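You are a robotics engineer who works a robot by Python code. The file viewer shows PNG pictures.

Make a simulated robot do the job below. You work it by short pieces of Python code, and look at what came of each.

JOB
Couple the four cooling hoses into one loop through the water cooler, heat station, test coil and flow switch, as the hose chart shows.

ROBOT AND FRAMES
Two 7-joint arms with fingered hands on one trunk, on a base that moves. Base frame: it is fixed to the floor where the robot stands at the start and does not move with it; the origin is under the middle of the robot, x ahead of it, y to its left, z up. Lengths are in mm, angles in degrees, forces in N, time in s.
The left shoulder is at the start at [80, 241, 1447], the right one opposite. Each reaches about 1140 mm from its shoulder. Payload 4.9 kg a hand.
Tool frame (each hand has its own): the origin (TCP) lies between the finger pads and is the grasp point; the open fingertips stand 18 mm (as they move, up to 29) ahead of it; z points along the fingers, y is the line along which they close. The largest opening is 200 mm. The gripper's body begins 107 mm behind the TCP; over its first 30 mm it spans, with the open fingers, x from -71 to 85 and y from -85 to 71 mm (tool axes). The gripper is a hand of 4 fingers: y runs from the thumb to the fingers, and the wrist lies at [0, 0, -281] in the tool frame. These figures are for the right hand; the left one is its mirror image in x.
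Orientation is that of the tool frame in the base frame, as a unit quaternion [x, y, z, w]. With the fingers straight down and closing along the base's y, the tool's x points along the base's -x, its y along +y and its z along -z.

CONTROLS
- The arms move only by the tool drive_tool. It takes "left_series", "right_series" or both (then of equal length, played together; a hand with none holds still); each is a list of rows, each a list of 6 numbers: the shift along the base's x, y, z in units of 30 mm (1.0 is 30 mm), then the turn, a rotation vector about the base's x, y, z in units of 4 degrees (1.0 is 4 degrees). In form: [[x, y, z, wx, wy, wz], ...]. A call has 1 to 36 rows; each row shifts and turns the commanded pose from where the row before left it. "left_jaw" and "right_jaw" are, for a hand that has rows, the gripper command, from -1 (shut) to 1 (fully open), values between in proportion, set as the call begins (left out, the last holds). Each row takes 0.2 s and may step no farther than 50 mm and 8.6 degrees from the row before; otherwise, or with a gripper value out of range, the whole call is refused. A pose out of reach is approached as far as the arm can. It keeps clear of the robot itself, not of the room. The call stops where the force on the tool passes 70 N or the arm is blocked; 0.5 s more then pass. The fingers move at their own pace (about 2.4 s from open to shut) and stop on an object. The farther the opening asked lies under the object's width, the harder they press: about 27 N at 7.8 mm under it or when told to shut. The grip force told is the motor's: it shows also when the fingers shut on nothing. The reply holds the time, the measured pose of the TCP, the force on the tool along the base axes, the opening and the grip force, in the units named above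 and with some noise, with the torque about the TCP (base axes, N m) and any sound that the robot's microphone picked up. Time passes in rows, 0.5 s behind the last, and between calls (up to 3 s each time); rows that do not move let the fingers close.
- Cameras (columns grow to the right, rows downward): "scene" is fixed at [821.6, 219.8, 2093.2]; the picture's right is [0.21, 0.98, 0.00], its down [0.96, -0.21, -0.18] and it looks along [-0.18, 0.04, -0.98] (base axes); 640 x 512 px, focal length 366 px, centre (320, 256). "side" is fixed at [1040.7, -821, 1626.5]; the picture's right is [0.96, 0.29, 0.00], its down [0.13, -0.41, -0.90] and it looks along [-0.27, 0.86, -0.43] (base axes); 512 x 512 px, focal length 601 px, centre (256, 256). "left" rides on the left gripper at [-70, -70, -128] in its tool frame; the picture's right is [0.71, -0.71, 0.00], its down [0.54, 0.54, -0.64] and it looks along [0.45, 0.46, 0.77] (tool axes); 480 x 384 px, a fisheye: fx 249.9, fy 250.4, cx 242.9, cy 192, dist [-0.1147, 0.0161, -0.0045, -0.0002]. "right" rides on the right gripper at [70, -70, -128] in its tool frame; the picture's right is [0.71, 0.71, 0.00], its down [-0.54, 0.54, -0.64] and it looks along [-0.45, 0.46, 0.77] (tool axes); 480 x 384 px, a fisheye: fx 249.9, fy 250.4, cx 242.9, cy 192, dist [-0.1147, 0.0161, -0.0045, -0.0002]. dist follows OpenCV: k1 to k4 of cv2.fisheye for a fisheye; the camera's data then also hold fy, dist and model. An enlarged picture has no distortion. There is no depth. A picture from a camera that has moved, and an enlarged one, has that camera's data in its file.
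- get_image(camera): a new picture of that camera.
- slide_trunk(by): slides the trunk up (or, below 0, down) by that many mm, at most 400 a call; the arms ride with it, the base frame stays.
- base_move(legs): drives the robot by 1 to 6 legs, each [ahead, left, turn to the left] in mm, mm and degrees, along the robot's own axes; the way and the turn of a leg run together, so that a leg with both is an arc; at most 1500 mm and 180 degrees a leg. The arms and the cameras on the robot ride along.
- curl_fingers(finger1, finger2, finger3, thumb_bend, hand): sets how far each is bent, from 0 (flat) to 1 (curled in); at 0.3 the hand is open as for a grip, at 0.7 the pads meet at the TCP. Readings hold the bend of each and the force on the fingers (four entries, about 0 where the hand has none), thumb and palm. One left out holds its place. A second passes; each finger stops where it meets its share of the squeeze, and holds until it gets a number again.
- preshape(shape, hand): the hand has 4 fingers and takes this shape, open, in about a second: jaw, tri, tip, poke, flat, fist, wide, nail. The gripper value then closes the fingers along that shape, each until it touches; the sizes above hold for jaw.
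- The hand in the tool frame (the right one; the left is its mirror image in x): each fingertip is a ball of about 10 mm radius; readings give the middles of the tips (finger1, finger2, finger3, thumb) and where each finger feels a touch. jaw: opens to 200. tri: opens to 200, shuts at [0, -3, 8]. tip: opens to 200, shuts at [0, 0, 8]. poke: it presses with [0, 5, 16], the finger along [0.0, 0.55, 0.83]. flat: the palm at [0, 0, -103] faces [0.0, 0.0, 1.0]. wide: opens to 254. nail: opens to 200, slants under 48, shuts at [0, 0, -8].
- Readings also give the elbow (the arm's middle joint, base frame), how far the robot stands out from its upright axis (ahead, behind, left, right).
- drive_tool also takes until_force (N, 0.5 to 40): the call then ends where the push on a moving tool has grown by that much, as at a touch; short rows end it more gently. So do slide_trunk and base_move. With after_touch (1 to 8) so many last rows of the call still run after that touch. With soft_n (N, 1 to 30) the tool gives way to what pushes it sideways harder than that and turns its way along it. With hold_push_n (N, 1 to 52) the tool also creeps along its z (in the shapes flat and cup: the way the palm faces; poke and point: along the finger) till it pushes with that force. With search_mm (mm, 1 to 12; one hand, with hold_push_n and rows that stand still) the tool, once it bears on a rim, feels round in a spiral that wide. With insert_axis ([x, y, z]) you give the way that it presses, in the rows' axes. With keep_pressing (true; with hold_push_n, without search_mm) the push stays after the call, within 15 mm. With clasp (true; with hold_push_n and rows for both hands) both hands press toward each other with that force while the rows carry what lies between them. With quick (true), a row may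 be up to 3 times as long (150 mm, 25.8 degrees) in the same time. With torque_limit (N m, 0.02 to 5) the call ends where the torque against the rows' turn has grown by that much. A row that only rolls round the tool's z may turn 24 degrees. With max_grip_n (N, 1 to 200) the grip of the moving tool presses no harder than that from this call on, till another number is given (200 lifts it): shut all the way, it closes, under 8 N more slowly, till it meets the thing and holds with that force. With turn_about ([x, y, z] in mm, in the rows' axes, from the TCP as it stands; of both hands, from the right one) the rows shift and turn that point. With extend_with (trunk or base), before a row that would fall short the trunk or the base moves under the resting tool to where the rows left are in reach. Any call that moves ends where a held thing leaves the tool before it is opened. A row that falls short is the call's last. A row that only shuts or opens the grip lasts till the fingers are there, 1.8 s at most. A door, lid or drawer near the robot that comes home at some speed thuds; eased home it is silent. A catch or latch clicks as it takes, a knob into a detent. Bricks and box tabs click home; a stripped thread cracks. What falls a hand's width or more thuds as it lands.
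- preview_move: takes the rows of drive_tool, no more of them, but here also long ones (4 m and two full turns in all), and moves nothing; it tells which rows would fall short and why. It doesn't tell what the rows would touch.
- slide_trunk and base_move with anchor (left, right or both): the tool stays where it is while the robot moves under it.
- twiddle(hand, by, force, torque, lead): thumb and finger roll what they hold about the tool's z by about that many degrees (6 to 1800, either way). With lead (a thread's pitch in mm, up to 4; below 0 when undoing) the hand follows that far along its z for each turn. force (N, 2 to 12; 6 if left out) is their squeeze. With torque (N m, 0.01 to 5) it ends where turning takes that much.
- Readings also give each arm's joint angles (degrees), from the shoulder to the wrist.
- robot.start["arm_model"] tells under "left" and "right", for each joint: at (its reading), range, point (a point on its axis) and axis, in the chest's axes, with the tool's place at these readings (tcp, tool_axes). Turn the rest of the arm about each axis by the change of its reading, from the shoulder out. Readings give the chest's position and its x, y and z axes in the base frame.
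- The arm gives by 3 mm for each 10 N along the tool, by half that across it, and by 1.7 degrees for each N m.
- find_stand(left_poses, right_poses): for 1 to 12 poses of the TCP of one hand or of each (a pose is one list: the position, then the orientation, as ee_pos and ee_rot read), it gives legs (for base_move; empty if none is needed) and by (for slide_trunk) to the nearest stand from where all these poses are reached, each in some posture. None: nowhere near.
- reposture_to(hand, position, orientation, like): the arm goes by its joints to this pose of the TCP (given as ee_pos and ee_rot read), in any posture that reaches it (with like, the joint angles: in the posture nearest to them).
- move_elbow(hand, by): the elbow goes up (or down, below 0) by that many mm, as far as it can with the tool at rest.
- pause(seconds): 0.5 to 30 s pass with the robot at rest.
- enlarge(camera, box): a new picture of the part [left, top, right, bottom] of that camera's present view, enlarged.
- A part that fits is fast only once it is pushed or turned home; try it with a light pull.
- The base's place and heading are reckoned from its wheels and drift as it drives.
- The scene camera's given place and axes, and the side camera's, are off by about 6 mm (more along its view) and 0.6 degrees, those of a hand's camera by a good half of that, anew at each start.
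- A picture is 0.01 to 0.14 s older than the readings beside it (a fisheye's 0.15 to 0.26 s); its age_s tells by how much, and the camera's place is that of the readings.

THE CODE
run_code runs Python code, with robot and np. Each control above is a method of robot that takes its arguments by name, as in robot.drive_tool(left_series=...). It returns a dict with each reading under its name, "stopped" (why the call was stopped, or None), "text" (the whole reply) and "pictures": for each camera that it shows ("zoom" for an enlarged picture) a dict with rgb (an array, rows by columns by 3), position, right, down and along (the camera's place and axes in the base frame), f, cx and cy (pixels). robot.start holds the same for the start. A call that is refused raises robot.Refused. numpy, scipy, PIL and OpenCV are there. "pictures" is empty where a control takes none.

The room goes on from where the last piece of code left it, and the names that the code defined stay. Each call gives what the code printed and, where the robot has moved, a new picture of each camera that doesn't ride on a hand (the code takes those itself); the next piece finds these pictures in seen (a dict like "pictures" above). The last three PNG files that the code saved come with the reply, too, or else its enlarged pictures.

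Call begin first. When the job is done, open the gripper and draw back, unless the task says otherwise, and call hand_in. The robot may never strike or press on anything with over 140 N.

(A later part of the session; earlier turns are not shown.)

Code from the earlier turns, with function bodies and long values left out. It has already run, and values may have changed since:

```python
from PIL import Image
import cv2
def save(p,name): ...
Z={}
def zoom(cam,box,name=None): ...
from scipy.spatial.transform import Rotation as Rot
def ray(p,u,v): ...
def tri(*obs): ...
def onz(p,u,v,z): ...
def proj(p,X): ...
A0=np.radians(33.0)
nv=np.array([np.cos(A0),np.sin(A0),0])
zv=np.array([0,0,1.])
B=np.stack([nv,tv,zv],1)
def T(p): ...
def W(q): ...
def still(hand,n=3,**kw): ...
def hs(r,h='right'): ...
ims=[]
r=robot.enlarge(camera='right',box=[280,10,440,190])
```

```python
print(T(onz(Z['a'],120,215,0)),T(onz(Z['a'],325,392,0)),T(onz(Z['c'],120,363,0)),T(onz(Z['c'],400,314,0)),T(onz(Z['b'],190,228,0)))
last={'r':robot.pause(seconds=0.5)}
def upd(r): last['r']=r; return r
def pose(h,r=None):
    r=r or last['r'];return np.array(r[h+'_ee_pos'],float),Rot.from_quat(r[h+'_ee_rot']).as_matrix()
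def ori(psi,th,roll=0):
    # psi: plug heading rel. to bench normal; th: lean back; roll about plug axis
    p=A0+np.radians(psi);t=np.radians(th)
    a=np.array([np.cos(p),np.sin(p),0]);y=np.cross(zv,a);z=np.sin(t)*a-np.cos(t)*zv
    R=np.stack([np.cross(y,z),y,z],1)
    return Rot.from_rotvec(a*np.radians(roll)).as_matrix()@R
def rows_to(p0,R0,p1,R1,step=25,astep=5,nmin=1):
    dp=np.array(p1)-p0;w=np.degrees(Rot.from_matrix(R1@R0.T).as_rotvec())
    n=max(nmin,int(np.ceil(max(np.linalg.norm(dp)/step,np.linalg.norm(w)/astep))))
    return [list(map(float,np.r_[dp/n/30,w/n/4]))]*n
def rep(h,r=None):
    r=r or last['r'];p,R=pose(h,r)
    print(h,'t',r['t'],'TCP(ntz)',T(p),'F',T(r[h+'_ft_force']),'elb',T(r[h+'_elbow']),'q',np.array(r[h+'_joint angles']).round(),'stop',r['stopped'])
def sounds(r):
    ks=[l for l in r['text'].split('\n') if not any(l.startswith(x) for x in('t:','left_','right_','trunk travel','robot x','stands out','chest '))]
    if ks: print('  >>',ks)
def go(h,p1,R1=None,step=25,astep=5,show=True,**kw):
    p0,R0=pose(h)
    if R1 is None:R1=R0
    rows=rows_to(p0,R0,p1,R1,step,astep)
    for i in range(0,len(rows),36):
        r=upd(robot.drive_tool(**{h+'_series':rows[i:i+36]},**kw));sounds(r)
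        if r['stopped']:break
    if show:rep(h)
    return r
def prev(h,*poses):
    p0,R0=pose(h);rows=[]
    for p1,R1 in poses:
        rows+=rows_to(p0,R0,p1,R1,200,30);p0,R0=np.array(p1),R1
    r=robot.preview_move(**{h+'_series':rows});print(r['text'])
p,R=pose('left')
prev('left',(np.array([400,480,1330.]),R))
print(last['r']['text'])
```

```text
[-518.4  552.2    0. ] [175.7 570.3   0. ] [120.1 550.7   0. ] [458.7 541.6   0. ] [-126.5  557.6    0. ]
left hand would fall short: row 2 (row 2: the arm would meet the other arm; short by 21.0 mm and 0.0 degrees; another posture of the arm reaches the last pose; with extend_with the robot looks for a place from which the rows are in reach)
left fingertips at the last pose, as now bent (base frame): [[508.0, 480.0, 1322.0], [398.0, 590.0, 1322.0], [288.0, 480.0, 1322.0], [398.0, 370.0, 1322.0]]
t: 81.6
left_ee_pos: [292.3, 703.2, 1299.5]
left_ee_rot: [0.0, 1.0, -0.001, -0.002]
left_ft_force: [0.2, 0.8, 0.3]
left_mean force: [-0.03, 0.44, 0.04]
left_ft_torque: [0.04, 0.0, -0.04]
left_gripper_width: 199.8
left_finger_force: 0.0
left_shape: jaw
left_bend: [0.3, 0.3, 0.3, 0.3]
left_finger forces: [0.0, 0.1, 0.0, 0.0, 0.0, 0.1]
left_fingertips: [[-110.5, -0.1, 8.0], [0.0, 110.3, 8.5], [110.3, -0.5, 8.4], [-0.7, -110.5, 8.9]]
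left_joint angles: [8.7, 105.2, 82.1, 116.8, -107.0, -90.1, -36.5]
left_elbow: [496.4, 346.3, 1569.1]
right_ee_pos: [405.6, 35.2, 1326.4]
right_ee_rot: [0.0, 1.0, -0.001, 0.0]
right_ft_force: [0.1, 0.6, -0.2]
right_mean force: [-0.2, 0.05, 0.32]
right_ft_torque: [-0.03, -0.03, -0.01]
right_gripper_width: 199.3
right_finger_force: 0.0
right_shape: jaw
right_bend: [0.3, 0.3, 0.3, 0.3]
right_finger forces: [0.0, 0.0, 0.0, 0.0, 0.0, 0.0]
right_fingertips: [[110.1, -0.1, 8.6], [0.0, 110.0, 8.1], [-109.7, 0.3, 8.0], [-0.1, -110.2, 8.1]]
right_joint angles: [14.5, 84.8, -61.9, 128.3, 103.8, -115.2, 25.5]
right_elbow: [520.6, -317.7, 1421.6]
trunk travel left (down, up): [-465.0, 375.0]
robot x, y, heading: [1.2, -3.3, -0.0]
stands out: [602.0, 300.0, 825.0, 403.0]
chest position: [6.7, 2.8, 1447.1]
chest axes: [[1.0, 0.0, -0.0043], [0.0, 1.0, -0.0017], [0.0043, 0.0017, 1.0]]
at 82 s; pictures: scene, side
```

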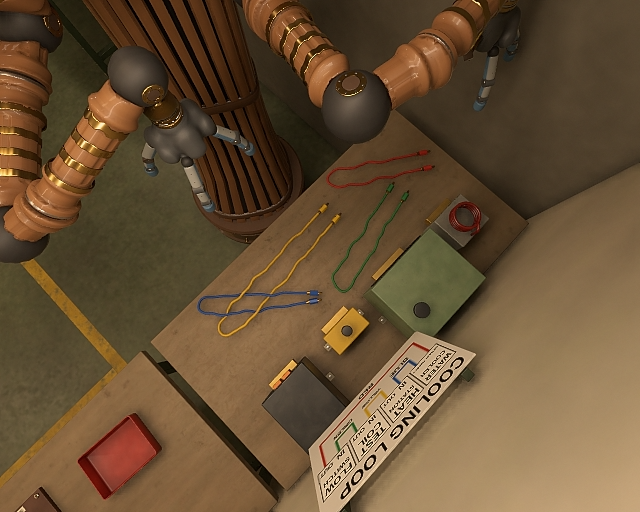

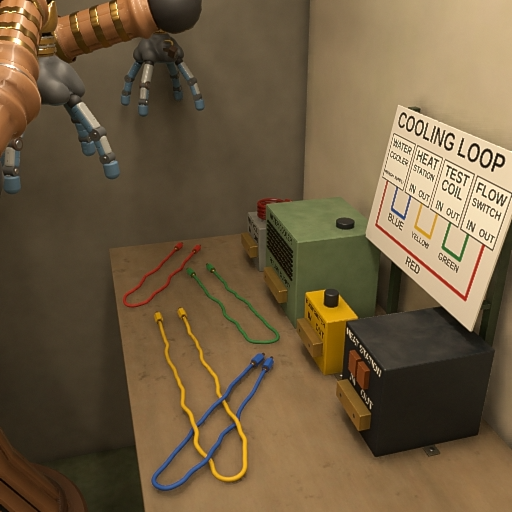

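```python
from scipy.optimize import least_squares
AM=robot.start['arm_model']
def fk(h,q,chest=None):
    m=AM[h];R=np.eye(3);p=np.zeros(3);pts=[]
    for i in range(7):
        a=np.array(m['axis'][i]);a=a/np.linalg.norm(a);c=np.array(m['point'][i])
        pts.append(R@c+p)
        Ri=Rot.from_rotvec(a*np.radians(q[i]-m['at'][i])).as_matrix()
        p=R@(c-Ri@c)+p;R=R@Ri
    tcp=R@np.array(m['tcp'])+p;Rt=R@np.array(m['tool_axes']).T
    if chest is None: chest=(np.array(last['r']['chest position']),np.array(last['r']['chest axes']).T)
    cp,cR=chest
    return cR@tcp+cp,cR@Rt,np.array([cR@x+cp for x in pts])
for h in('left','right'):
    a,b,c=fk(h,last['r'][h+'_joint angles']);print(a,pose(h)[0],c[3],np.degrees(Rot.from_matrix(b@pose(h)[1].T).magnitude()))
def ik(h,p,R,q0,chest=None,wq=0.02):
    rg=np.array(AM[h]['range'])
    def f(q):
        a,b,c=fk(h,q,chest)
        return np.r_[a-p,np.degrees(Rot.from_matrix(b@R.T).as_rotvec())*5,(q-q0)*wq]
    s=least_squares(f,np.clip(q0,rg[:,0]+1,rg[:,1]-1),bounds=(rg[:,0],rg[:,1]))
    return s.x,np.linalg.norm(s.fun[:6])
CH=(W([35,-100,1447]),B)
rng=np.random.default_rng(0)
def explore(h,p,R,chest,n=14):
    rg=np.array(AM[h]['range']);out=[]
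    for i in range(n):
        q,e=ik(h,p,R,rng.uniform(rg[:,0],rg[:,1])*0.8,chest,0.002)
        if e<1: out.append((np.min(np.minimum(q-rg[:,0],rg[:,1]-q)),q))
    for m,q in sorted(out,key=lambda x:-x[0])[:7]: print('  ',q.round(),'margin',round(m),'elbow',T(fk(h,q,chest)[2][3]).round())
for h,pp,ps in [('left',[812,300,900],0),('left',[660,252,850],100),('right',[812,-450,900],0),('right',[730,-210,850],45)]:
    print(h,pp,ps);explore(h,W(pp),ori(ps,30),CH)
```

```text
[ 286.   701.9 1301.4] [ 292.3  703.2 1299.5] [ 499.5  346.9 1569.9] 0.3634223305527109
[ 400.    33.5 1329.7] [ 405.6   35.2 1326.4] [ 522.5 -317.1 1426.2] 0.2648490031354325
left [812, 300, 900] 0
   [ 67.  45. -84.  91.  34. -67. 112.] margin 40 elbow [ 273.  416. 1135.]
   [ 53.  26. -51.  91.  20. -77.  91.] margin 38 elbow [ 266.  295. 1057.]
   [ 21.  19.  -6.  91.   9. -81.  77.] margin 34 elbow [ 283.  200. 1038.]
   [ 17.  19.  -1.  91.   8. -81.  75.] margin 34 elbow [ 285.  192. 1038.]
   [-28.  78. 118.  91. -42. -57.   3.] margin 29 elbow [ 511.  -29. 1338.]
   [  66.   61. -101.   91. -137.   56.  -52.] margin 27 elbow [ 306.  477. 1228.]
   [-24.  84. 125.  91. -45. -52.  -4.] margin 22 elbow [ 528.   -9. 1380.]
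left [660, 252, 850] 100
   [-47.  72. 118.  88.  78.  47. -22.] margin 29 elbow [ 424. -141. 1292.]
   [-54.  53.  98.  88. -80. -69. 157.] margin 15 elbow [ 352. -121. 1173.]
   [-33.  89. 140.  88.  38.  27.  -2.] margin 7 elbow [ 498.  -82. 1408.]
   [  7.  16. -12.  88. 153. 110.   6.] margin 5 elbow [ 276.  150. 1031.]
   [-40.  22.  51.  88. -48. -99. 172.] margin 0 elbow [ 279.   38. 1045.]
   [  13.   17.  -20.   88.  -25. -111. -172.] margin 0 elbow [ 277.  163. 1032.]
   [  13.   17.  -20.   88.  -25. -111. -172.] margin 0 elbow [ 277.  163. 1032.]
right [812, -450, 900] 0
   [ 57.  30. -65.  94.  21. -76. -77.] margin 39 elbow [ 270. -521. 1068.]
   [ -36.   30.   66.   94.  -12.  -80. -124.] margin 35 elbow [ 326. -234. 1069.]
   [ 26.  18. -19.  94.   9. -81. -95.] margin 34 elbow [ 274. -406. 1034.]
   [ -41.   58.   99.   94.  -31.  -69. -153.] margin 19 elbow [ 420. -127. 1206.]
   [-21.  95. 139.  94. 134.  40. -16.] margin 8 elbow [ 538. -211. 1454.]
   [  55.   28.  -61.   94. -160.   77.  100.] margin 4 elbow [ 269. -508. 1061.]
   [-26.  89. 131.  94. -45. -45. 172.] margin 0 elbow [ 524. -175. 1417.]
right [730, -210, 850] 45
   [ 57.  35. -90.  97.  40. -67. -99.] margin 48 elbow [ 283. -536. 1081.]
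   [ -27.   10.   26.   97.   16.  -85. -134.] margin 30 elbow [ 223. -307. 1014.]
   [  56.   27.  -81.   97. -145.   72.   74.] margin 19 elbow [ 261. -493. 1052.]
   [  37.   83. -132.   97. -134.   25.  137.] margin 15 elbow [ 481. -582. 1368.]
   [  34.   86. -136.   97.   42.  -21.  -34.] margin 11 elbow [ 495. -565. 1390.]
   [-59.  59. 109.  97. -25. -80. 172.] margin 0 elbow [ 334.  -41. 1204.]
   [-59.  59. 109.  97. -25. -80. 172.] margin 0 elbow [ 334.  -41. 1204.]
at 82 s; pictures: none, as the robot has not moved
```

```python
Rr=ori(-33,25)
prev('right',(np.array([620,-380,1250.]),Rr))
go('right',np.array([620,-380,1250.]),Rr,step=30)
pL=np.array([620,330,1250.]);RL=ori(-33,25)
qL,e=ik('left',pL,RL,np.array([50,45,-55,100,30,-85,95.]));print(qL,e)
q0=np.array(last['r']['left_joint angles'])
for s in np.linspace(0,1,11):
    a,b,c=fk('left',q0+(qL-q0)*s);print(round(s,1),'tcp',T(a).round(),'wrist',T(c[5]).round(),'elb',T(c[3]).round())
```

```text
every row is in reach
right fingertips at the last pose, as now bent (base frame): [[523.0, -380.0, 1196.0], [622.0, -270.0, 1243.0], [722.0, -380.0, 1289.0], [623.0, -490.0, 1243.0]]
  >> ["right joints allow a turn about the tool's z of: [220.0, -130.0]"]
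right t 86.1 TCP(ntz) [ 311.5 -655.4 1248.8] F [-1.1  0.3 -0.4] elb [-186.6 -676.6 1425. ] q [ 78.  86. -79. 130.  74. -85. -40.] stop None
[  62.1   58.6  -60.3  130.6   58.  -115.   133.8] 0.009386328392788319
0.0 tcp [ 622.  433. 1302.] wrist [ 621.  433. 1583.] elb [ 606.   19. 1572.]
0.1 tcp [ 647.  521. 1400.] wrist [ 567.  448. 1659.] elb [ 623.   53. 1546.]
0.2 tcp [ 662.  573. 1529.] wrist [ 523.  429. 1726.] elb [ 635.   87. 1520.]
0.3 tcp [ 676.  569. 1667.] wrist [ 497.  383. 1778.] elb [ 642.  121. 1492.]
0.4 tcp [ 701.  503. 1782.] wrist [ 489.  320. 1808.] elb [ 645.  153. 1461.]
0.5 tcp [ 743.  387. 1842.] wrist [ 500.  250. 1812.] elb [ 644.  185. 1428.]
0.6 tcp [ 793.  249. 1826.] wrist [ 524.  180. 1790.] elb [ 638.  216. 1393.]
0.7 tcp [ 833.  117. 1734.] wrist [ 553.  118. 1744.] elb [ 626.  246. 1356.]
0.8 tcp [ 840.   16. 1584.] wrist [ 580.   68. 1676.] elb [ 609.  273. 1317.]
0.9 tcp [ 796.  -44. 1410.] wrist [ 598.   30. 1594.] elb [ 586.  297. 1277.]
1.0 tcp [ 700.  -61. 1250.] wrist [ 600.    4. 1504.] elb [ 557.  318. 1237.]
at 86 s; pictures: scene, side
```

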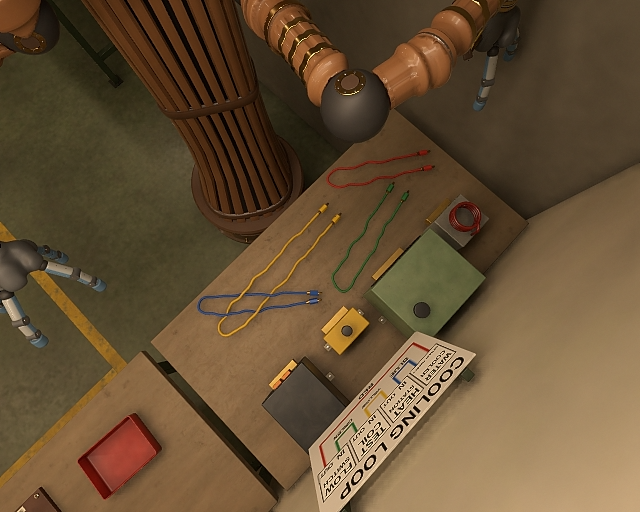

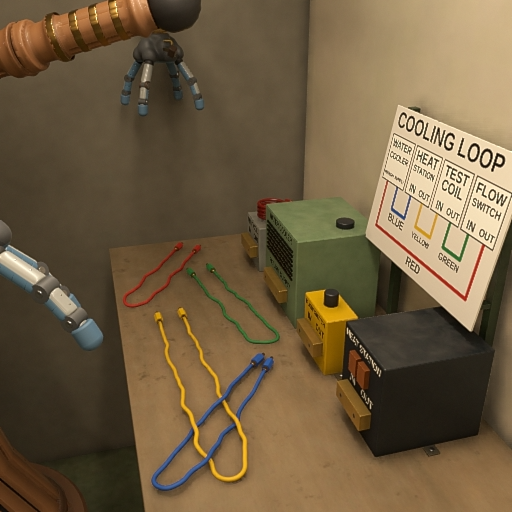

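```python
p,R=pose('left')
p1=np.array([620,420,1300.]);p2=np.array([720,200,1280.]);R2=ori(-33,40)
prev('left',(p1,R),(p2,R2))
go('left',p1,R,step=25)
go('left',p2,R2,step=25)
explore('left',p2,R2,None)
```

```text
every row is in reach
left fingertips at the last pose, as now bent (base frame): [[807.0, 200.0, 1345.0], [723.0, 310.0, 1274.0], [639.0, 200.0, 1203.0], [723.0, 90.0, 1274.0]]
  >> ["left joints allow a turn about the tool's z of: [190.0, -160.0]"]
left t 90.8 TCP(ntz) [ 747.6   16.7 1298.1] F [ 0.4 -0.3 -0.1] elb [ 418.7 -228.9 1517.4] q [ -32.   97.   79.  107. -100.  -98.   14.] stop None
  >> ["left joints allow a turn about the tool's z of: [230.0, -90.0]"]
left t 93.3 TCP(ntz) [ 709.5 -223.6 1280. ] F [-0.3  0.2 -0.6] elb [ 184.1 -290.3 1455. ] q [-64.  90.  84. 128. -57. -78.  24.] stop None
   [-62.  80.  78. 126. -53. -86.  31.] margin 21 elbow [ 198. -290. 1382.]
   [-64.  93.  86. 126. -58. -74.  22.] margin 21 elbow [ 183. -295. 1481.]
   [ -61.   75.   75.  126.  129.   90. -146.] margin 21 elbow [ 206. -284. 1350.]
   [ -60.   72.   73.  126.  130.   93. -144.] margin 21 elbow [ 213. -278. 1328.]
   [ -51.   55.   57.  126.  -38. -107.   51.] margin 8 elbow [ 271. -217. 1213.]
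   [  36.   48.  -48.  126.   28. -115.  127.] margin 0 elbow [ 547.  141. 1178.]
   [ -39.   45.   42.  126.  -28. -115.   64.] margin 0 elbow [ 323. -157. 1157.]
at 93 s; pictures: scene, side
```

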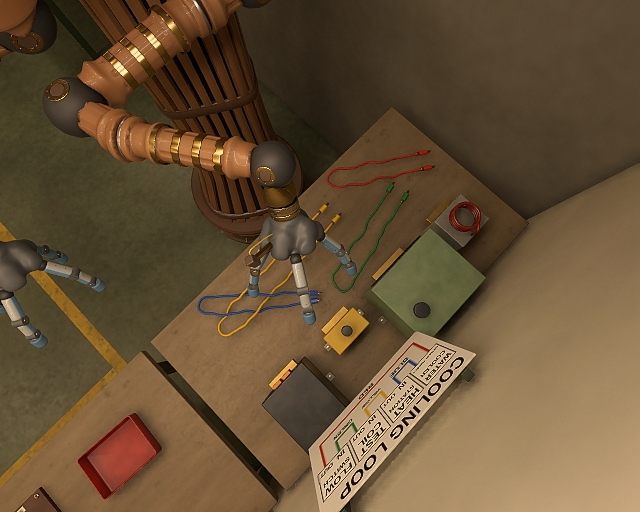

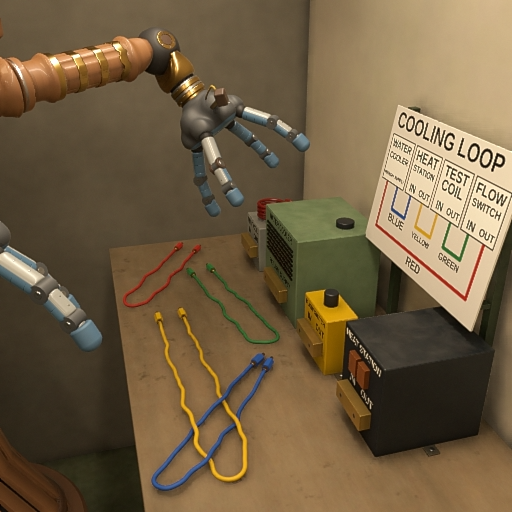

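```python
FL=np.diag([-1.,-1,1])
def orih(h,psi,th,roll=0):
    return ori(psi,th,roll)@FL if h=='left' else ori(psi,th,roll)
p2=np.array([720,200,1300.]);R3=ori(-33,70)
go('left',p2,R3)
q0=np.array(last['r']['left_joint angles'])
qL,e=ik('left',p2,R3,np.array([50,55,-60,130,50,-85,125.]));print(qL,e)
for s in np.linspace(0,1,11):
    a,b,c=fk('left',q0+(qL-q0)*s);print(round(s,1),'tcp',T(a).round(),'wrist',T(c[5]).round(),'elb',T(c[3]).round())
```

```text
>> ["left joints allow a turn about the tool's z of: [260.0, -70.0]"]
left t 95.3 TCP(ntz) [ 715.2 -224.8 1301.7] F [-0.1  0.3  0.5] elb [ 130.1 -276.  1355.6] q [-71.  78.  94. 139. -13. -72.  15.] stop None
[ 56.3  43.3 -74.6 138.5   4.  -85.9 132.8] 0.00870632916545477
0.0 tcp [ 710. -224. 1306.] wrist [ 488.  -79. 1399.] elb [ 127. -279. 1356.]
0.1 tcp [ 778. -148. 1465.] wrist [ 523.  -32. 1486.] elb [ 224. -280. 1342.]
0.2 tcp [ 788.  -85. 1609.] wrist [ 526.    6. 1564.] elb [ 314. -260. 1327.]
0.3 tcp [ 759.  -57. 1721.] wrist [ 508.   24. 1624.] elb [ 393. -222. 1310.]
0.4 tcp [ 717.  -69. 1789.] wrist [ 484.   19. 1660.] elb [ 460. -169. 1291.]
0.5 tcp [ 685. -113. 1806.] wrist [ 465.   -4. 1669.] elb [ 511. -106. 1270.]
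0.6 tcp [ 674. -169. 1773.] wrist [ 459.  -36. 1652.] elb [ 544.  -35. 1246.]
0.7 tcp [ 684. -219. 1694.] wrist [ 465.  -65. 1610.] elb [ 560.   40. 1220.]
0.8 tcp [ 704. -247. 1580.] wrist [ 478.  -84. 1548.] elb [ 557.  114. 1192.]
0.9 tcp [ 719. -247. 1443.] wrist [ 490.  -88. 1475.] elb [ 536.  183. 1164.]
1.0 tcp [ 713. -224. 1300.] wrist [ 492.  -81. 1396.] elb [ 499.  243. 1137.]
at 95 s; pictures: scene, side
```

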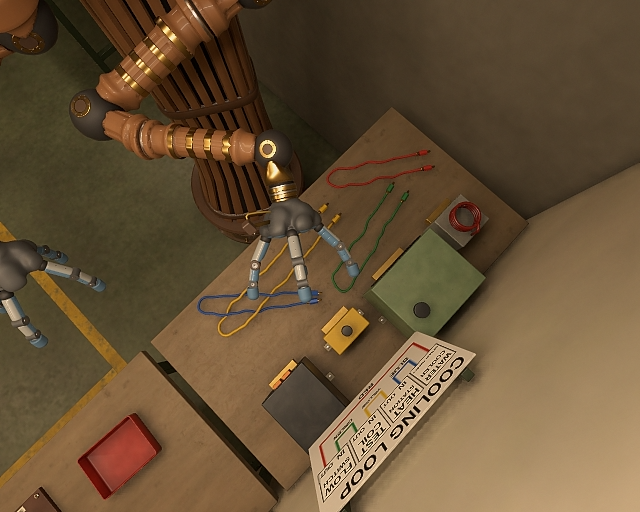

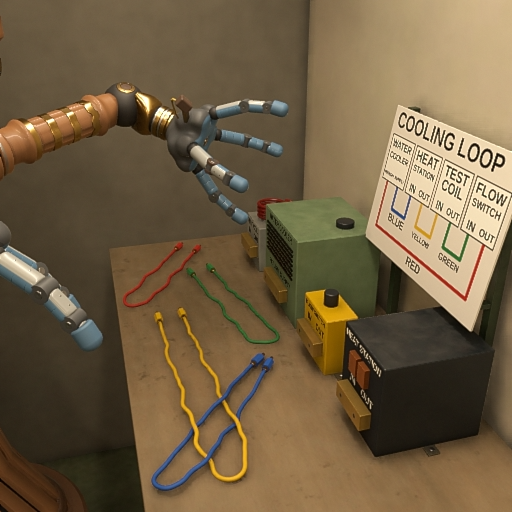

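```python
q=np.array(last['r']['left_joint angles'])
def ik3(h,p,R,q0,q3,chest=None):
    rg=np.array(AM[h]['range'])
    def f(q):
        a,b,c=fk(h,q,chest)
        return np.r_[a-p,np.degrees(Rot.from_matrix(b@R.T).as_rotvec())*5,(q[2]-q3)*0.5]
    s=least_squares(f,np.clip(q0,rg[:,0]+1,rg[:,1]-1),bounds=(rg[:,0],rg[:,1]))
    return s.x,np.linalg.norm(s.fun[:6])
def quat(R): return [float(x) for x in Rot.from_matrix(R).as_quat()]
for q3 in [60,30,0,-30,-60,-75]:
    q,e=ik3('left',p2,R3,q,q3);print(q.round(),round(e,1),T(fk('left',q)[2][3]).round())
    try:
        r=upd(robot.reposture_to(hand='left',position=list(map(float,p2)),orientation=quat(R3),like=list(map(float,q))));sounds(r);rep('left')
    except robot.Refused as ex: print(ex);break
```

```text
[-57.  30.  60. 138.  -9. -82.  68.] 0.0 [ 229.  -86. 1075.]
left t 96.1 TCP(ntz) [ 712.6 -224.5 1299.3] F [-0.2  0.5  1. ] elb [ 126.1 -272.2 1346.4] q [-72.  76.  93. 139. -13. -72.  17.] stop None
[-33.  19.  30. 139.  -7. -84.  84.] 0.0 [ 288.    3. 1045.]
left t 96.8 TCP(ntz) [ 712.6 -224.5 1299.2] F [-0.5 -0.5 -0.2] elb [ 129.3 -269.6 1337.3] q [-72.  75.  93. 139. -13. -72.  18.] stop None
[ -5.  16.   0. 139.  -5. -85.  92.] 0.0 [ 326.   52. 1040.]
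left t 97.6 TCP(ntz) [ 712.6 -224.5 1299.2] F [-0.3 -0.9  0. ] elb [ 128.6 -265.7 1324.4] q [-72.  73.  92. 139. -13. -73.  20.] stop None
[ 22.  19. -30. 139.  -3. -86. 101.] 0.0 [ 367.  100. 1044.]
left t 98.3 TCP(ntz) [ 712.5 -224.4 1299. ] F [-0.3 -0.5 -0.6] elb [ 126.8 -261.  1315.7] q [-72.  72.  91. 139. -13. -73.  22.] stop None
[ 47.  29. -60. 138.   0. -86. 116.] 0.0 [ 430.  177. 1077.]
left t 99.0 TCP(ntz) [ 712.6 -224.7 1299.4] F [-0.1  0.3  0.3] elb [ 132.8 -262.8 1304.2] q [-72.  71.  91. 139. -13. -73.  22.] stop None
[ 57.  43. -75. 138.   4. -86. 133.] 0.0 [ 498.  244. 1138.]
left t 101.5 TCP(ntz) [ 712.6 -224.8 1298.9] F [ 0.4 -0.7  0.6] elb [ 147.4 -285.4 1495.7] q [-69.  97. 103. 139. -11. -67.  -7.] stop None
at 102 s; pictures: scene, side
```

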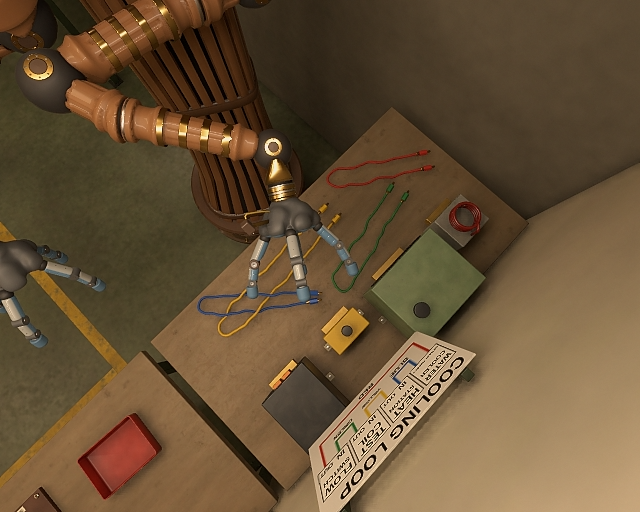

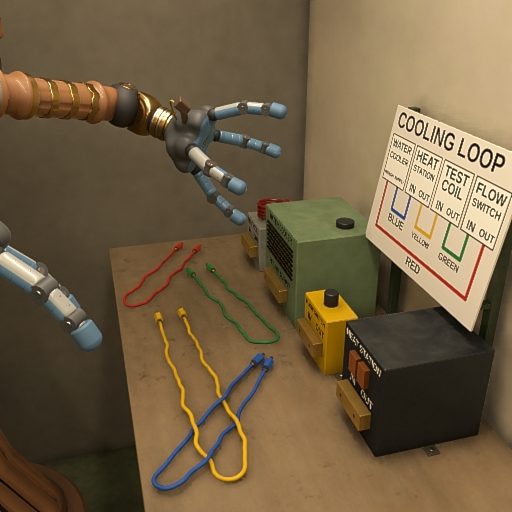

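```python
r=upd(robot.move_elbow(hand='left',by=-300));sounds(r);rep('left')
r=upd(robot.move_elbow(hand='left',by=-200));sounds(r);rep('left')
```

```text
left t 104.0 TCP(ntz) [ 713.7 -224.4 1299.5] F [ 0.2 -0.7 -0.9] elb [ 148.3 -208.5 1205.7] q [-71.  55.  83. 139. -13. -77.  39.] stop None
  >> ['left hand out of reach, approached as far as the arm can: row 1']
left t 106.6 TCP(ntz) [ 713.7 -224.6 1299.9] F [0.7 0.  0. ] elb [ 279.2  -10.  1045.2] q [-39.  20.  37. 139.  -8. -85.  81.] stop None
at 107 s; pictures: scene, side
```

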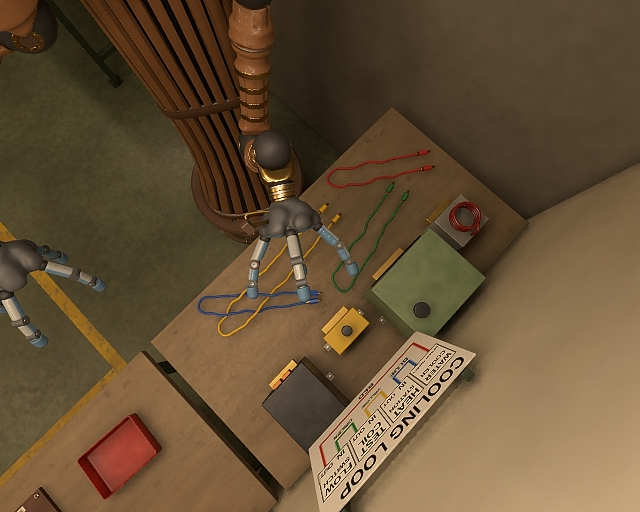

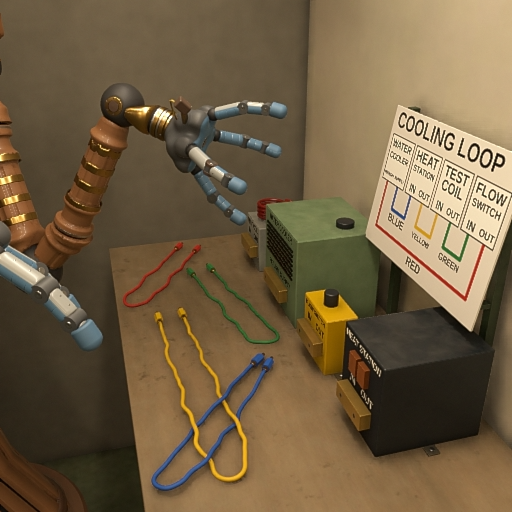

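```python
q=np.array(last['r']['left_joint angles'])
q,e=ik3('left',p2,R3,q,0);q,e=ik3('left',p2,R3,q,-45);print(q)
r=upd(robot.reposture_to(hand='left',position=list(map(float,p2)),orientation=quat(R3),like=list(map(float,q))));sounds(r);rep('left')
```

```text
[ 34.6  22.5 -45.  138.4  -2.  -86.2 107.8]
left t 111.2 TCP(ntz) [ 712.6 -225.  1300.1] F [ 0.6 -0.7  0.3] elb [ 393.1  129.9 1051. ] q [ 33.  22. -44. 139.  -3. -87. 107.] stop None
at 111 s; pictures: scene, side
```

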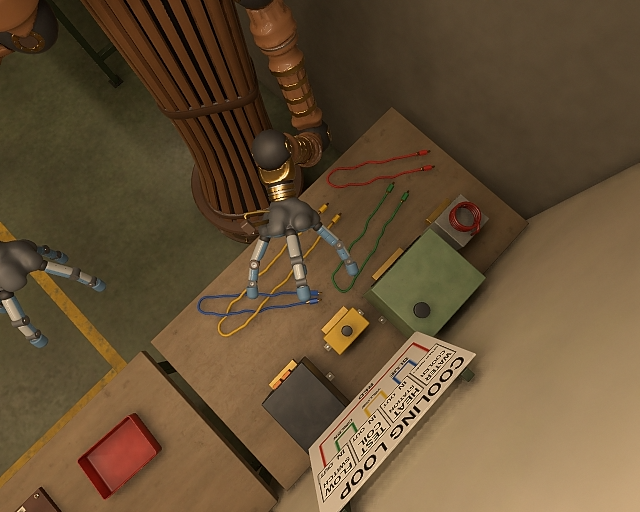

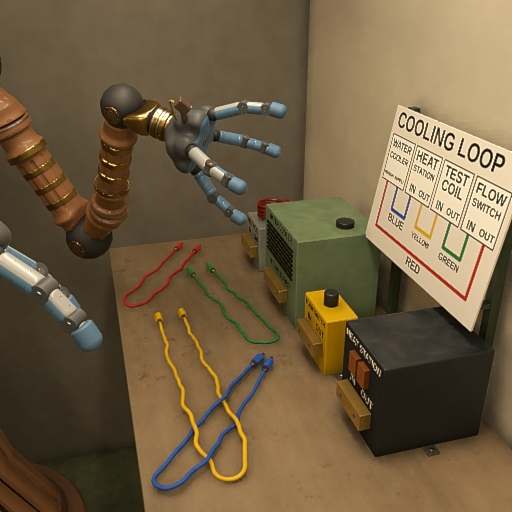

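```python
p,R=pose('left')
for k in (1,2):
    go('left',p2,R3@Rot.from_rotvec([0,0,np.pi/2*k*0.999]).as_matrix(),astep=7)
r=upd(robot.base_move(legs=[[95,-60,0],[0,0,33]]));sounds(r);print(r['robot x, y, heading'],r['stands out'],T(r['chest position']));rep('left');rep('right')
```

```text
>> ["left joints allow a turn about the tool's z of: [210.0, -160.0]"]
left t 114.4 TCP(ntz) [ 713.7 -224.5 1300.6] F [ 1.  -0.2 -0.3] elb [ 474.   214.2 1101.3] q [ 52.  36. -68. 139.   2. -88.  35.] stop None
  >> ["left joints allow a turn about the tool's z of: [120.0, -250.0]"]
left t 117.3 TCP(ntz) [ 711.8 -223.7 1298.8] F [ 0.8 -0.6 -1. ] elb [ 594.5  317.4 1310.6] q [ 60.  72. -91. 140.  10. -83. -16.] stop None
  >> ['stops so far: 1', "stopped in leg 2: the robot was blocked (the scanner: something stands in an arm's way); the commanded pose is now the measured one"]
[94.5, -61.9, 32.1] [776.0, 300.0, 672.0, 754.0] [  49.9 -103.3 1453.4]
left t 124.4 TCP(ntz) [ 767.    89.6 1300.4] F [-0.6 -0.4 -0.6] elb [ 379.   481.9 1313.9] q [ 60.  72. -91. 140.   9. -83. -16.] stop stopped in leg 2: the robot was blocked (the scanner: something stands in an arm's way); the commanded pose is now the measured one
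right t 124.4 TCP(ntz) [ 660.  -490.6 1249.7] F [ 0.3 -0.1  0.2] elb [ 249.9 -778.1 1424. ] q [ 78.  86. -80. 130.  74. -85. -40.] stop stopped in leg 2: the robot was blocked (the scanner: something stands in an arm's way); the commanded pose is now the measured one
at 124 s; pictures: scene, side
```

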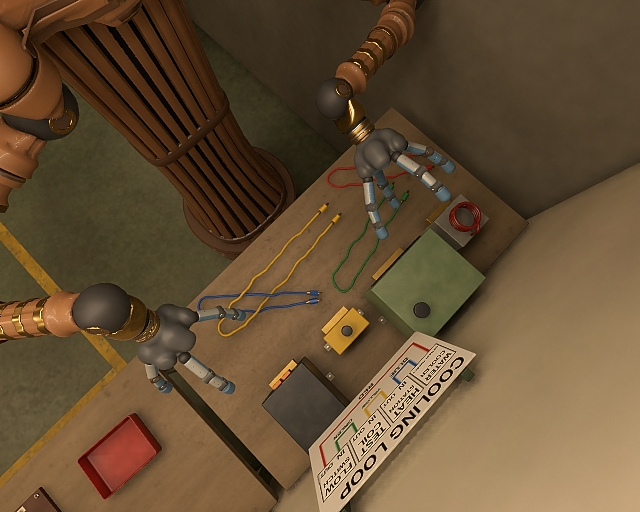

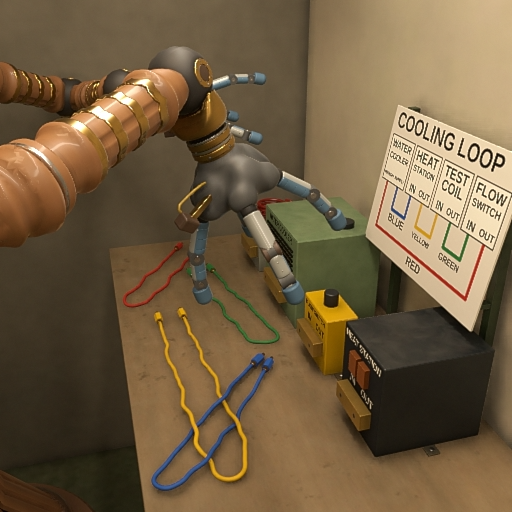

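```python
r=upd(robot.base_move(legs=[[0,-120,0]]));sounds(r);print(r['robot x, y, heading'],r['stands out'],T(r['chest position']))
r=upd(robot.move_elbow(hand='left',by=-150));sounds(r);rep('left')
go('right',W([620,-430,1130]),ori(0,35))
r=upd(robot.move_elbow(hand='right',by=-150));sounds(r);rep('right')
go('left',W([640,150,1150]),orih('left',0,35))
```

```text
>> ['stops so far: 1']
[157.4, -165.0, 32.2] [776.0, 300.0, 671.0, 755.0] [  49.1 -226.1 1453.5]
  >> ['stops so far: 1']
left t 127.9 TCP(ntz) [ 764.8  -35.4 1300.9] F [ 0.3  0.8 -0.4] elb [ 347.9  282.9 1165.8] q [ 58.  49. -79. 140.   5. -86. -41.] stop None
  >> ["right joints allow a turn about the tool's z of: [230.0, -150.0]", 'stops so far: 1']
right t 130.8 TCP(ntz) [ 619.6 -431.6 1129.2] F [ 0.2  0.1 -0.8] elb [ 351.9 -829.7 1323.6] q [ 62.  75. -99. 144.  39. -91. -11.] stop None
  >> ['stops so far: 1']
right t 132.4 TCP(ntz) [ 619.8 -431.7 1129.4] F [-0.3  0.6  0.7] elb [ 303.2 -769.6 1171. ] q [  65.   52.  -90.  144.   31. -105.  -32.] stop None
  >> ["left joints allow a turn about the tool's z of: [180.0, -250.0]", 'stops so far: 1']
left t 135.3 TCP(ntz) [ 641.1  151.1 1147.2] F [-0.2 -0.3 -0.1] elb [ 194.   352.7 1155.5] q [ 87.  49. -81. 139.  42. -97. -57.] stop None
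at 135 s; pictures: scene, side
```

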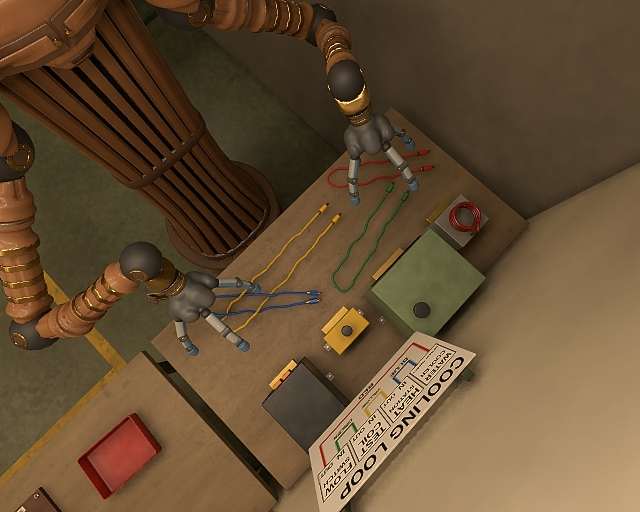

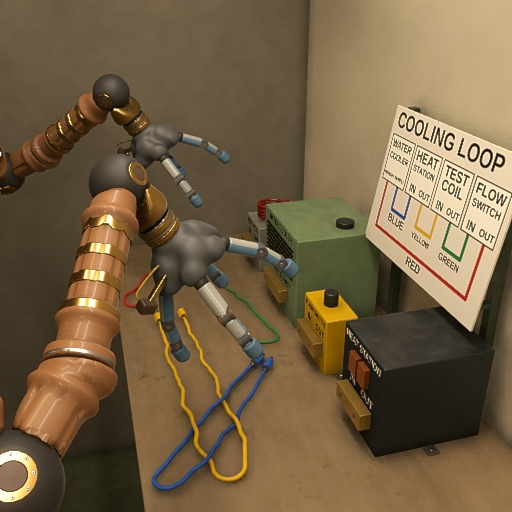

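```python
def look(cam,name=None):
    r=robot.get_image(camera=cam);p=r['pictures'][cam]
    if name: save(p,name+'.png');Z[name]=p
    return p
def zat(cam,X,half=40,name=None,base=None):
    p=base or look(cam);u,v=proj(p,X);H,Wd=p['rgb'].shape[:2]
    l=int(np.clip(u-half,0,Wd-2*half));t=int(np.clip(v-half,0,H-2*half))
    return zoom(cam,[l,t,l+2*half,t+2*half],name)
def mont(ps,name,cols=None,h=None):
    ims=[p['rgb'] if isinstance(p,dict) else p for p in ps];cols=cols or len(ims)
    H=max(i.shape[0] for i in ims);Wd=max(i.shape[1] for i in ims);rows=(len(ims)+cols-1)//cols
    M=np.zeros((H*rows,Wd*cols,3),np.uint8)
    for k,i in enumerate(ims): M[k//cols*H:k//cols*H+i.shape[0],k%cols*Wd:k%cols*Wd+i.shape[1]]=i
    Image.fromarray(M).save(name+'.png')
mont([look('left'),look('right')],'a')
mont([zat('left',W([826,300,900]),40),zat('left',W([826,50,900]),45),zat('right',W([826,-220,900]),40),zat('right',W([826,-450,900]),40)],'b',2)
```

```text
at 135 s; pictures: a.png, b.png
```

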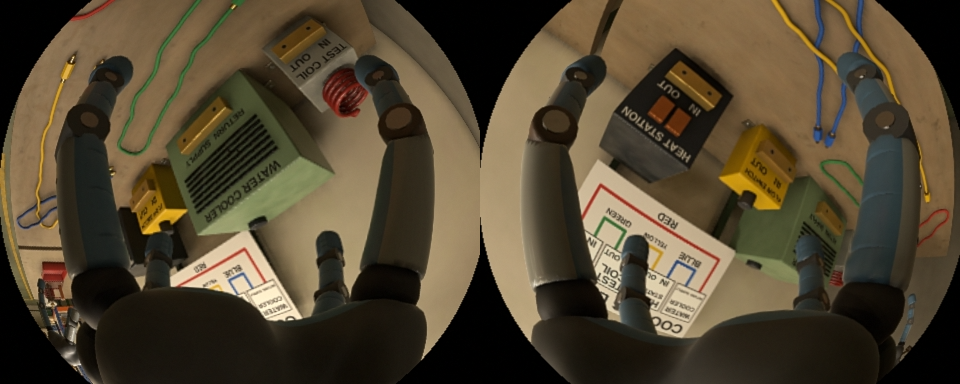

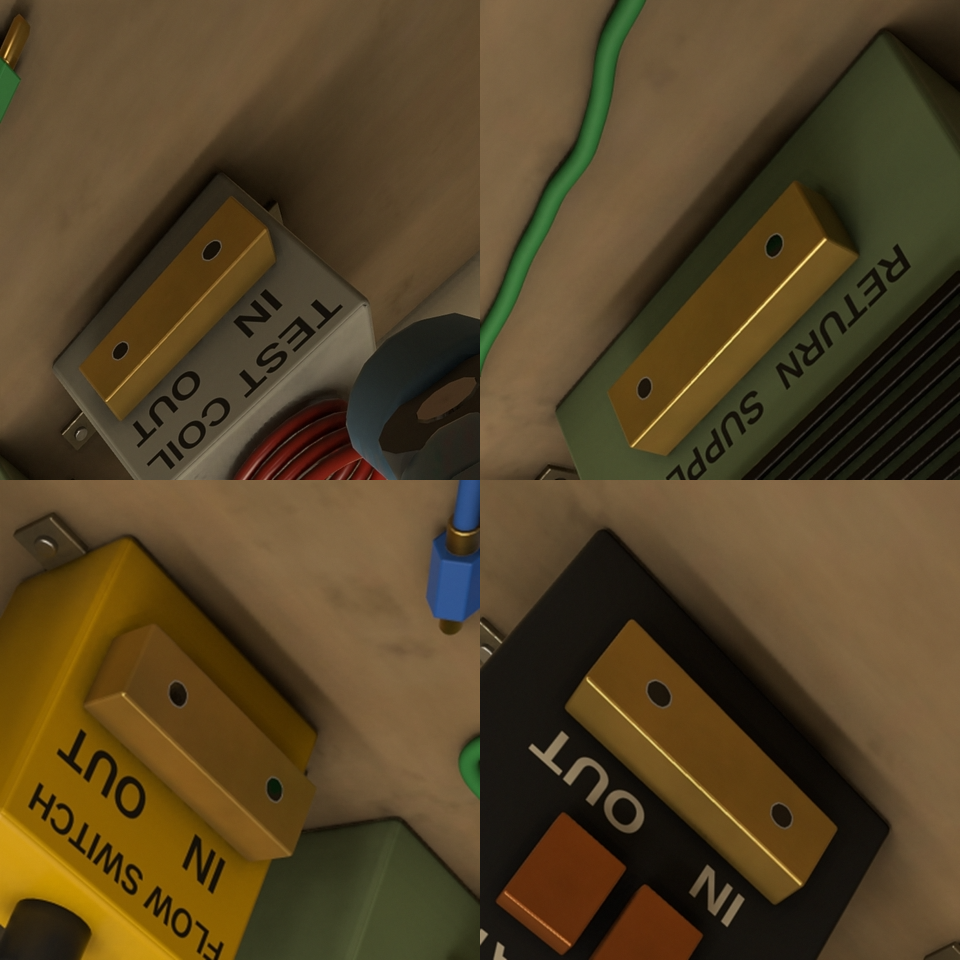

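```python
def onn(p,u,v,n):
    o,d=ray(p,u,v);return o+d*(n-o@nv)/(d@nv)
ps=[zat('left',W([826,300,900]),40),zat('left',W([826,50,900]),45),zat('right',W([826,-220,900]),40),zat('right',W([826,-450,900]),40)]
H0={}
for k,i,u,v in [('coilIN',0,212,250),('coilOUT',0,120,350),('RET',1,294,244),('SUP',1,164,388),('flowOUT',2,177,213),('flowIN',2,275,309),('heatOUT',3,179,213),('heatIN',3,302,335)]:
    H0[k]=onn(ps[i],u,v,826);print(k,T(H0[k]))
def hole(p,X,rad=70):
    u,v=proj(p,X);im=p['rgb'].astype(float);Rr=cv2.GaussianBlur(im[...,0],(0,0),1.0)
    Hh,Ww=Rr.shape
    if not(15<u<Ww-15 and 15<v<Hh-15):return None
    dist=np.linalg.norm(np.array(X)-p['position']);r0=4*p['f']/dist
    bg=cv2.morphologyEx(Rr.astype(np.float32),cv2.MORPH_CLOSE,cv2.getStructuringElement(cv2.MORPH_ELLIPSE,(int(3*r0)|1,)*2))
    m=((Rr<0.62*bg)&(bg>60)).astype(np.uint8)
    cs,_=cv2.findContours(m,cv2.RETR_EXTERNAL,cv2.CHAIN_APPROX_NONE);best=None
    for c in cs:
        a=cv2.contourArea(c)
        if a<0.25*np.pi*r0**2 or a>1.8*np.pi*r0**2 or len(c)<8:continue
        (cx,cy),(w,h),an=cv2.fitEllipse(c)
        if abs(a/(np.pi*w*h/4)-1)>0.08:continue
        d=np.hypot(cx-u,cy-v)
        if d<3.5*r0 and(best is None or d<best[0]):best=(d,cx,cy,w,h)
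    return best
OBS=[]
def survey(h,keys):
    base=look(h);r=upd(robot.pause(seconds=0.5));ims=[]
    for k in keys:
        u,v=proj(base,H0[k])
        if not(25<u<455 and 25<v<359):continue
        p=zat(h,H0[k],25,base=base);b=hole(p,H0[k]);im=p['rgb'].copy()
        if b:
            OBS.append(dict(h=h,k=k,p={a:c for a,c in p.items() if a!='rgb'},u=b[1],v=b[2],pose=pose(h,r),dia=max(b[3:])*np.linalg.norm(H0[k]-p['position'])/p['f']))
            cv2.drawMarker(im,(int(round(b[1])),int(round(b[2]))),(255,0,255),cv2.MARKER_CROSS,20,1)
        cv2.putText(im,k,(5,40),0,1.4,(255,255,255),2);ims.append(cv2.resize(im,(240,240)))
    return ims
ims=survey('left',['coilIN','coilOUT','RET','SUP'])+survey('right',['flowIN','flowOUT','heatIN','heatOUT'])
mont(ims,'a',4);print([round(o['dia'],1) for o in OBS]);print({a:c for a,c in OBS[0]['p'].items()})
```

```text
coilIN [826.  308.6 896.3]
coilOUT [826.  246.6 896.8]
RET [826.   67.9 899.6]
SUP [826.  -23.4 901.5]
flowOUT [ 826.  -248.7  900.9]
flowIN [ 826.  -185.1  899.8]
heatOUT [ 826.  -486.7  902.9]
heatIN [ 826.  -424.7  902.3]
[np.float64(13.0), np.float64(9.8), np.float64(9.2), np.float64(9.3), np.float64(9.1), np.float64(10.5), np.float64(11.6)]
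{'position': array([ 309.8,  464.7, 1213.2]), 'right': array([0.1, 0.9, 0.4]), 'down': array([ 0.4, -0.4,  0.8]), 'along': array([ 0.9,  0.1, -0.4]), 'f': 1243.5, 'cx': -29.0, 'cy': 1155.4, 'age_s': 0.202}
at 136 s; pictures: scene, side, a.png
```

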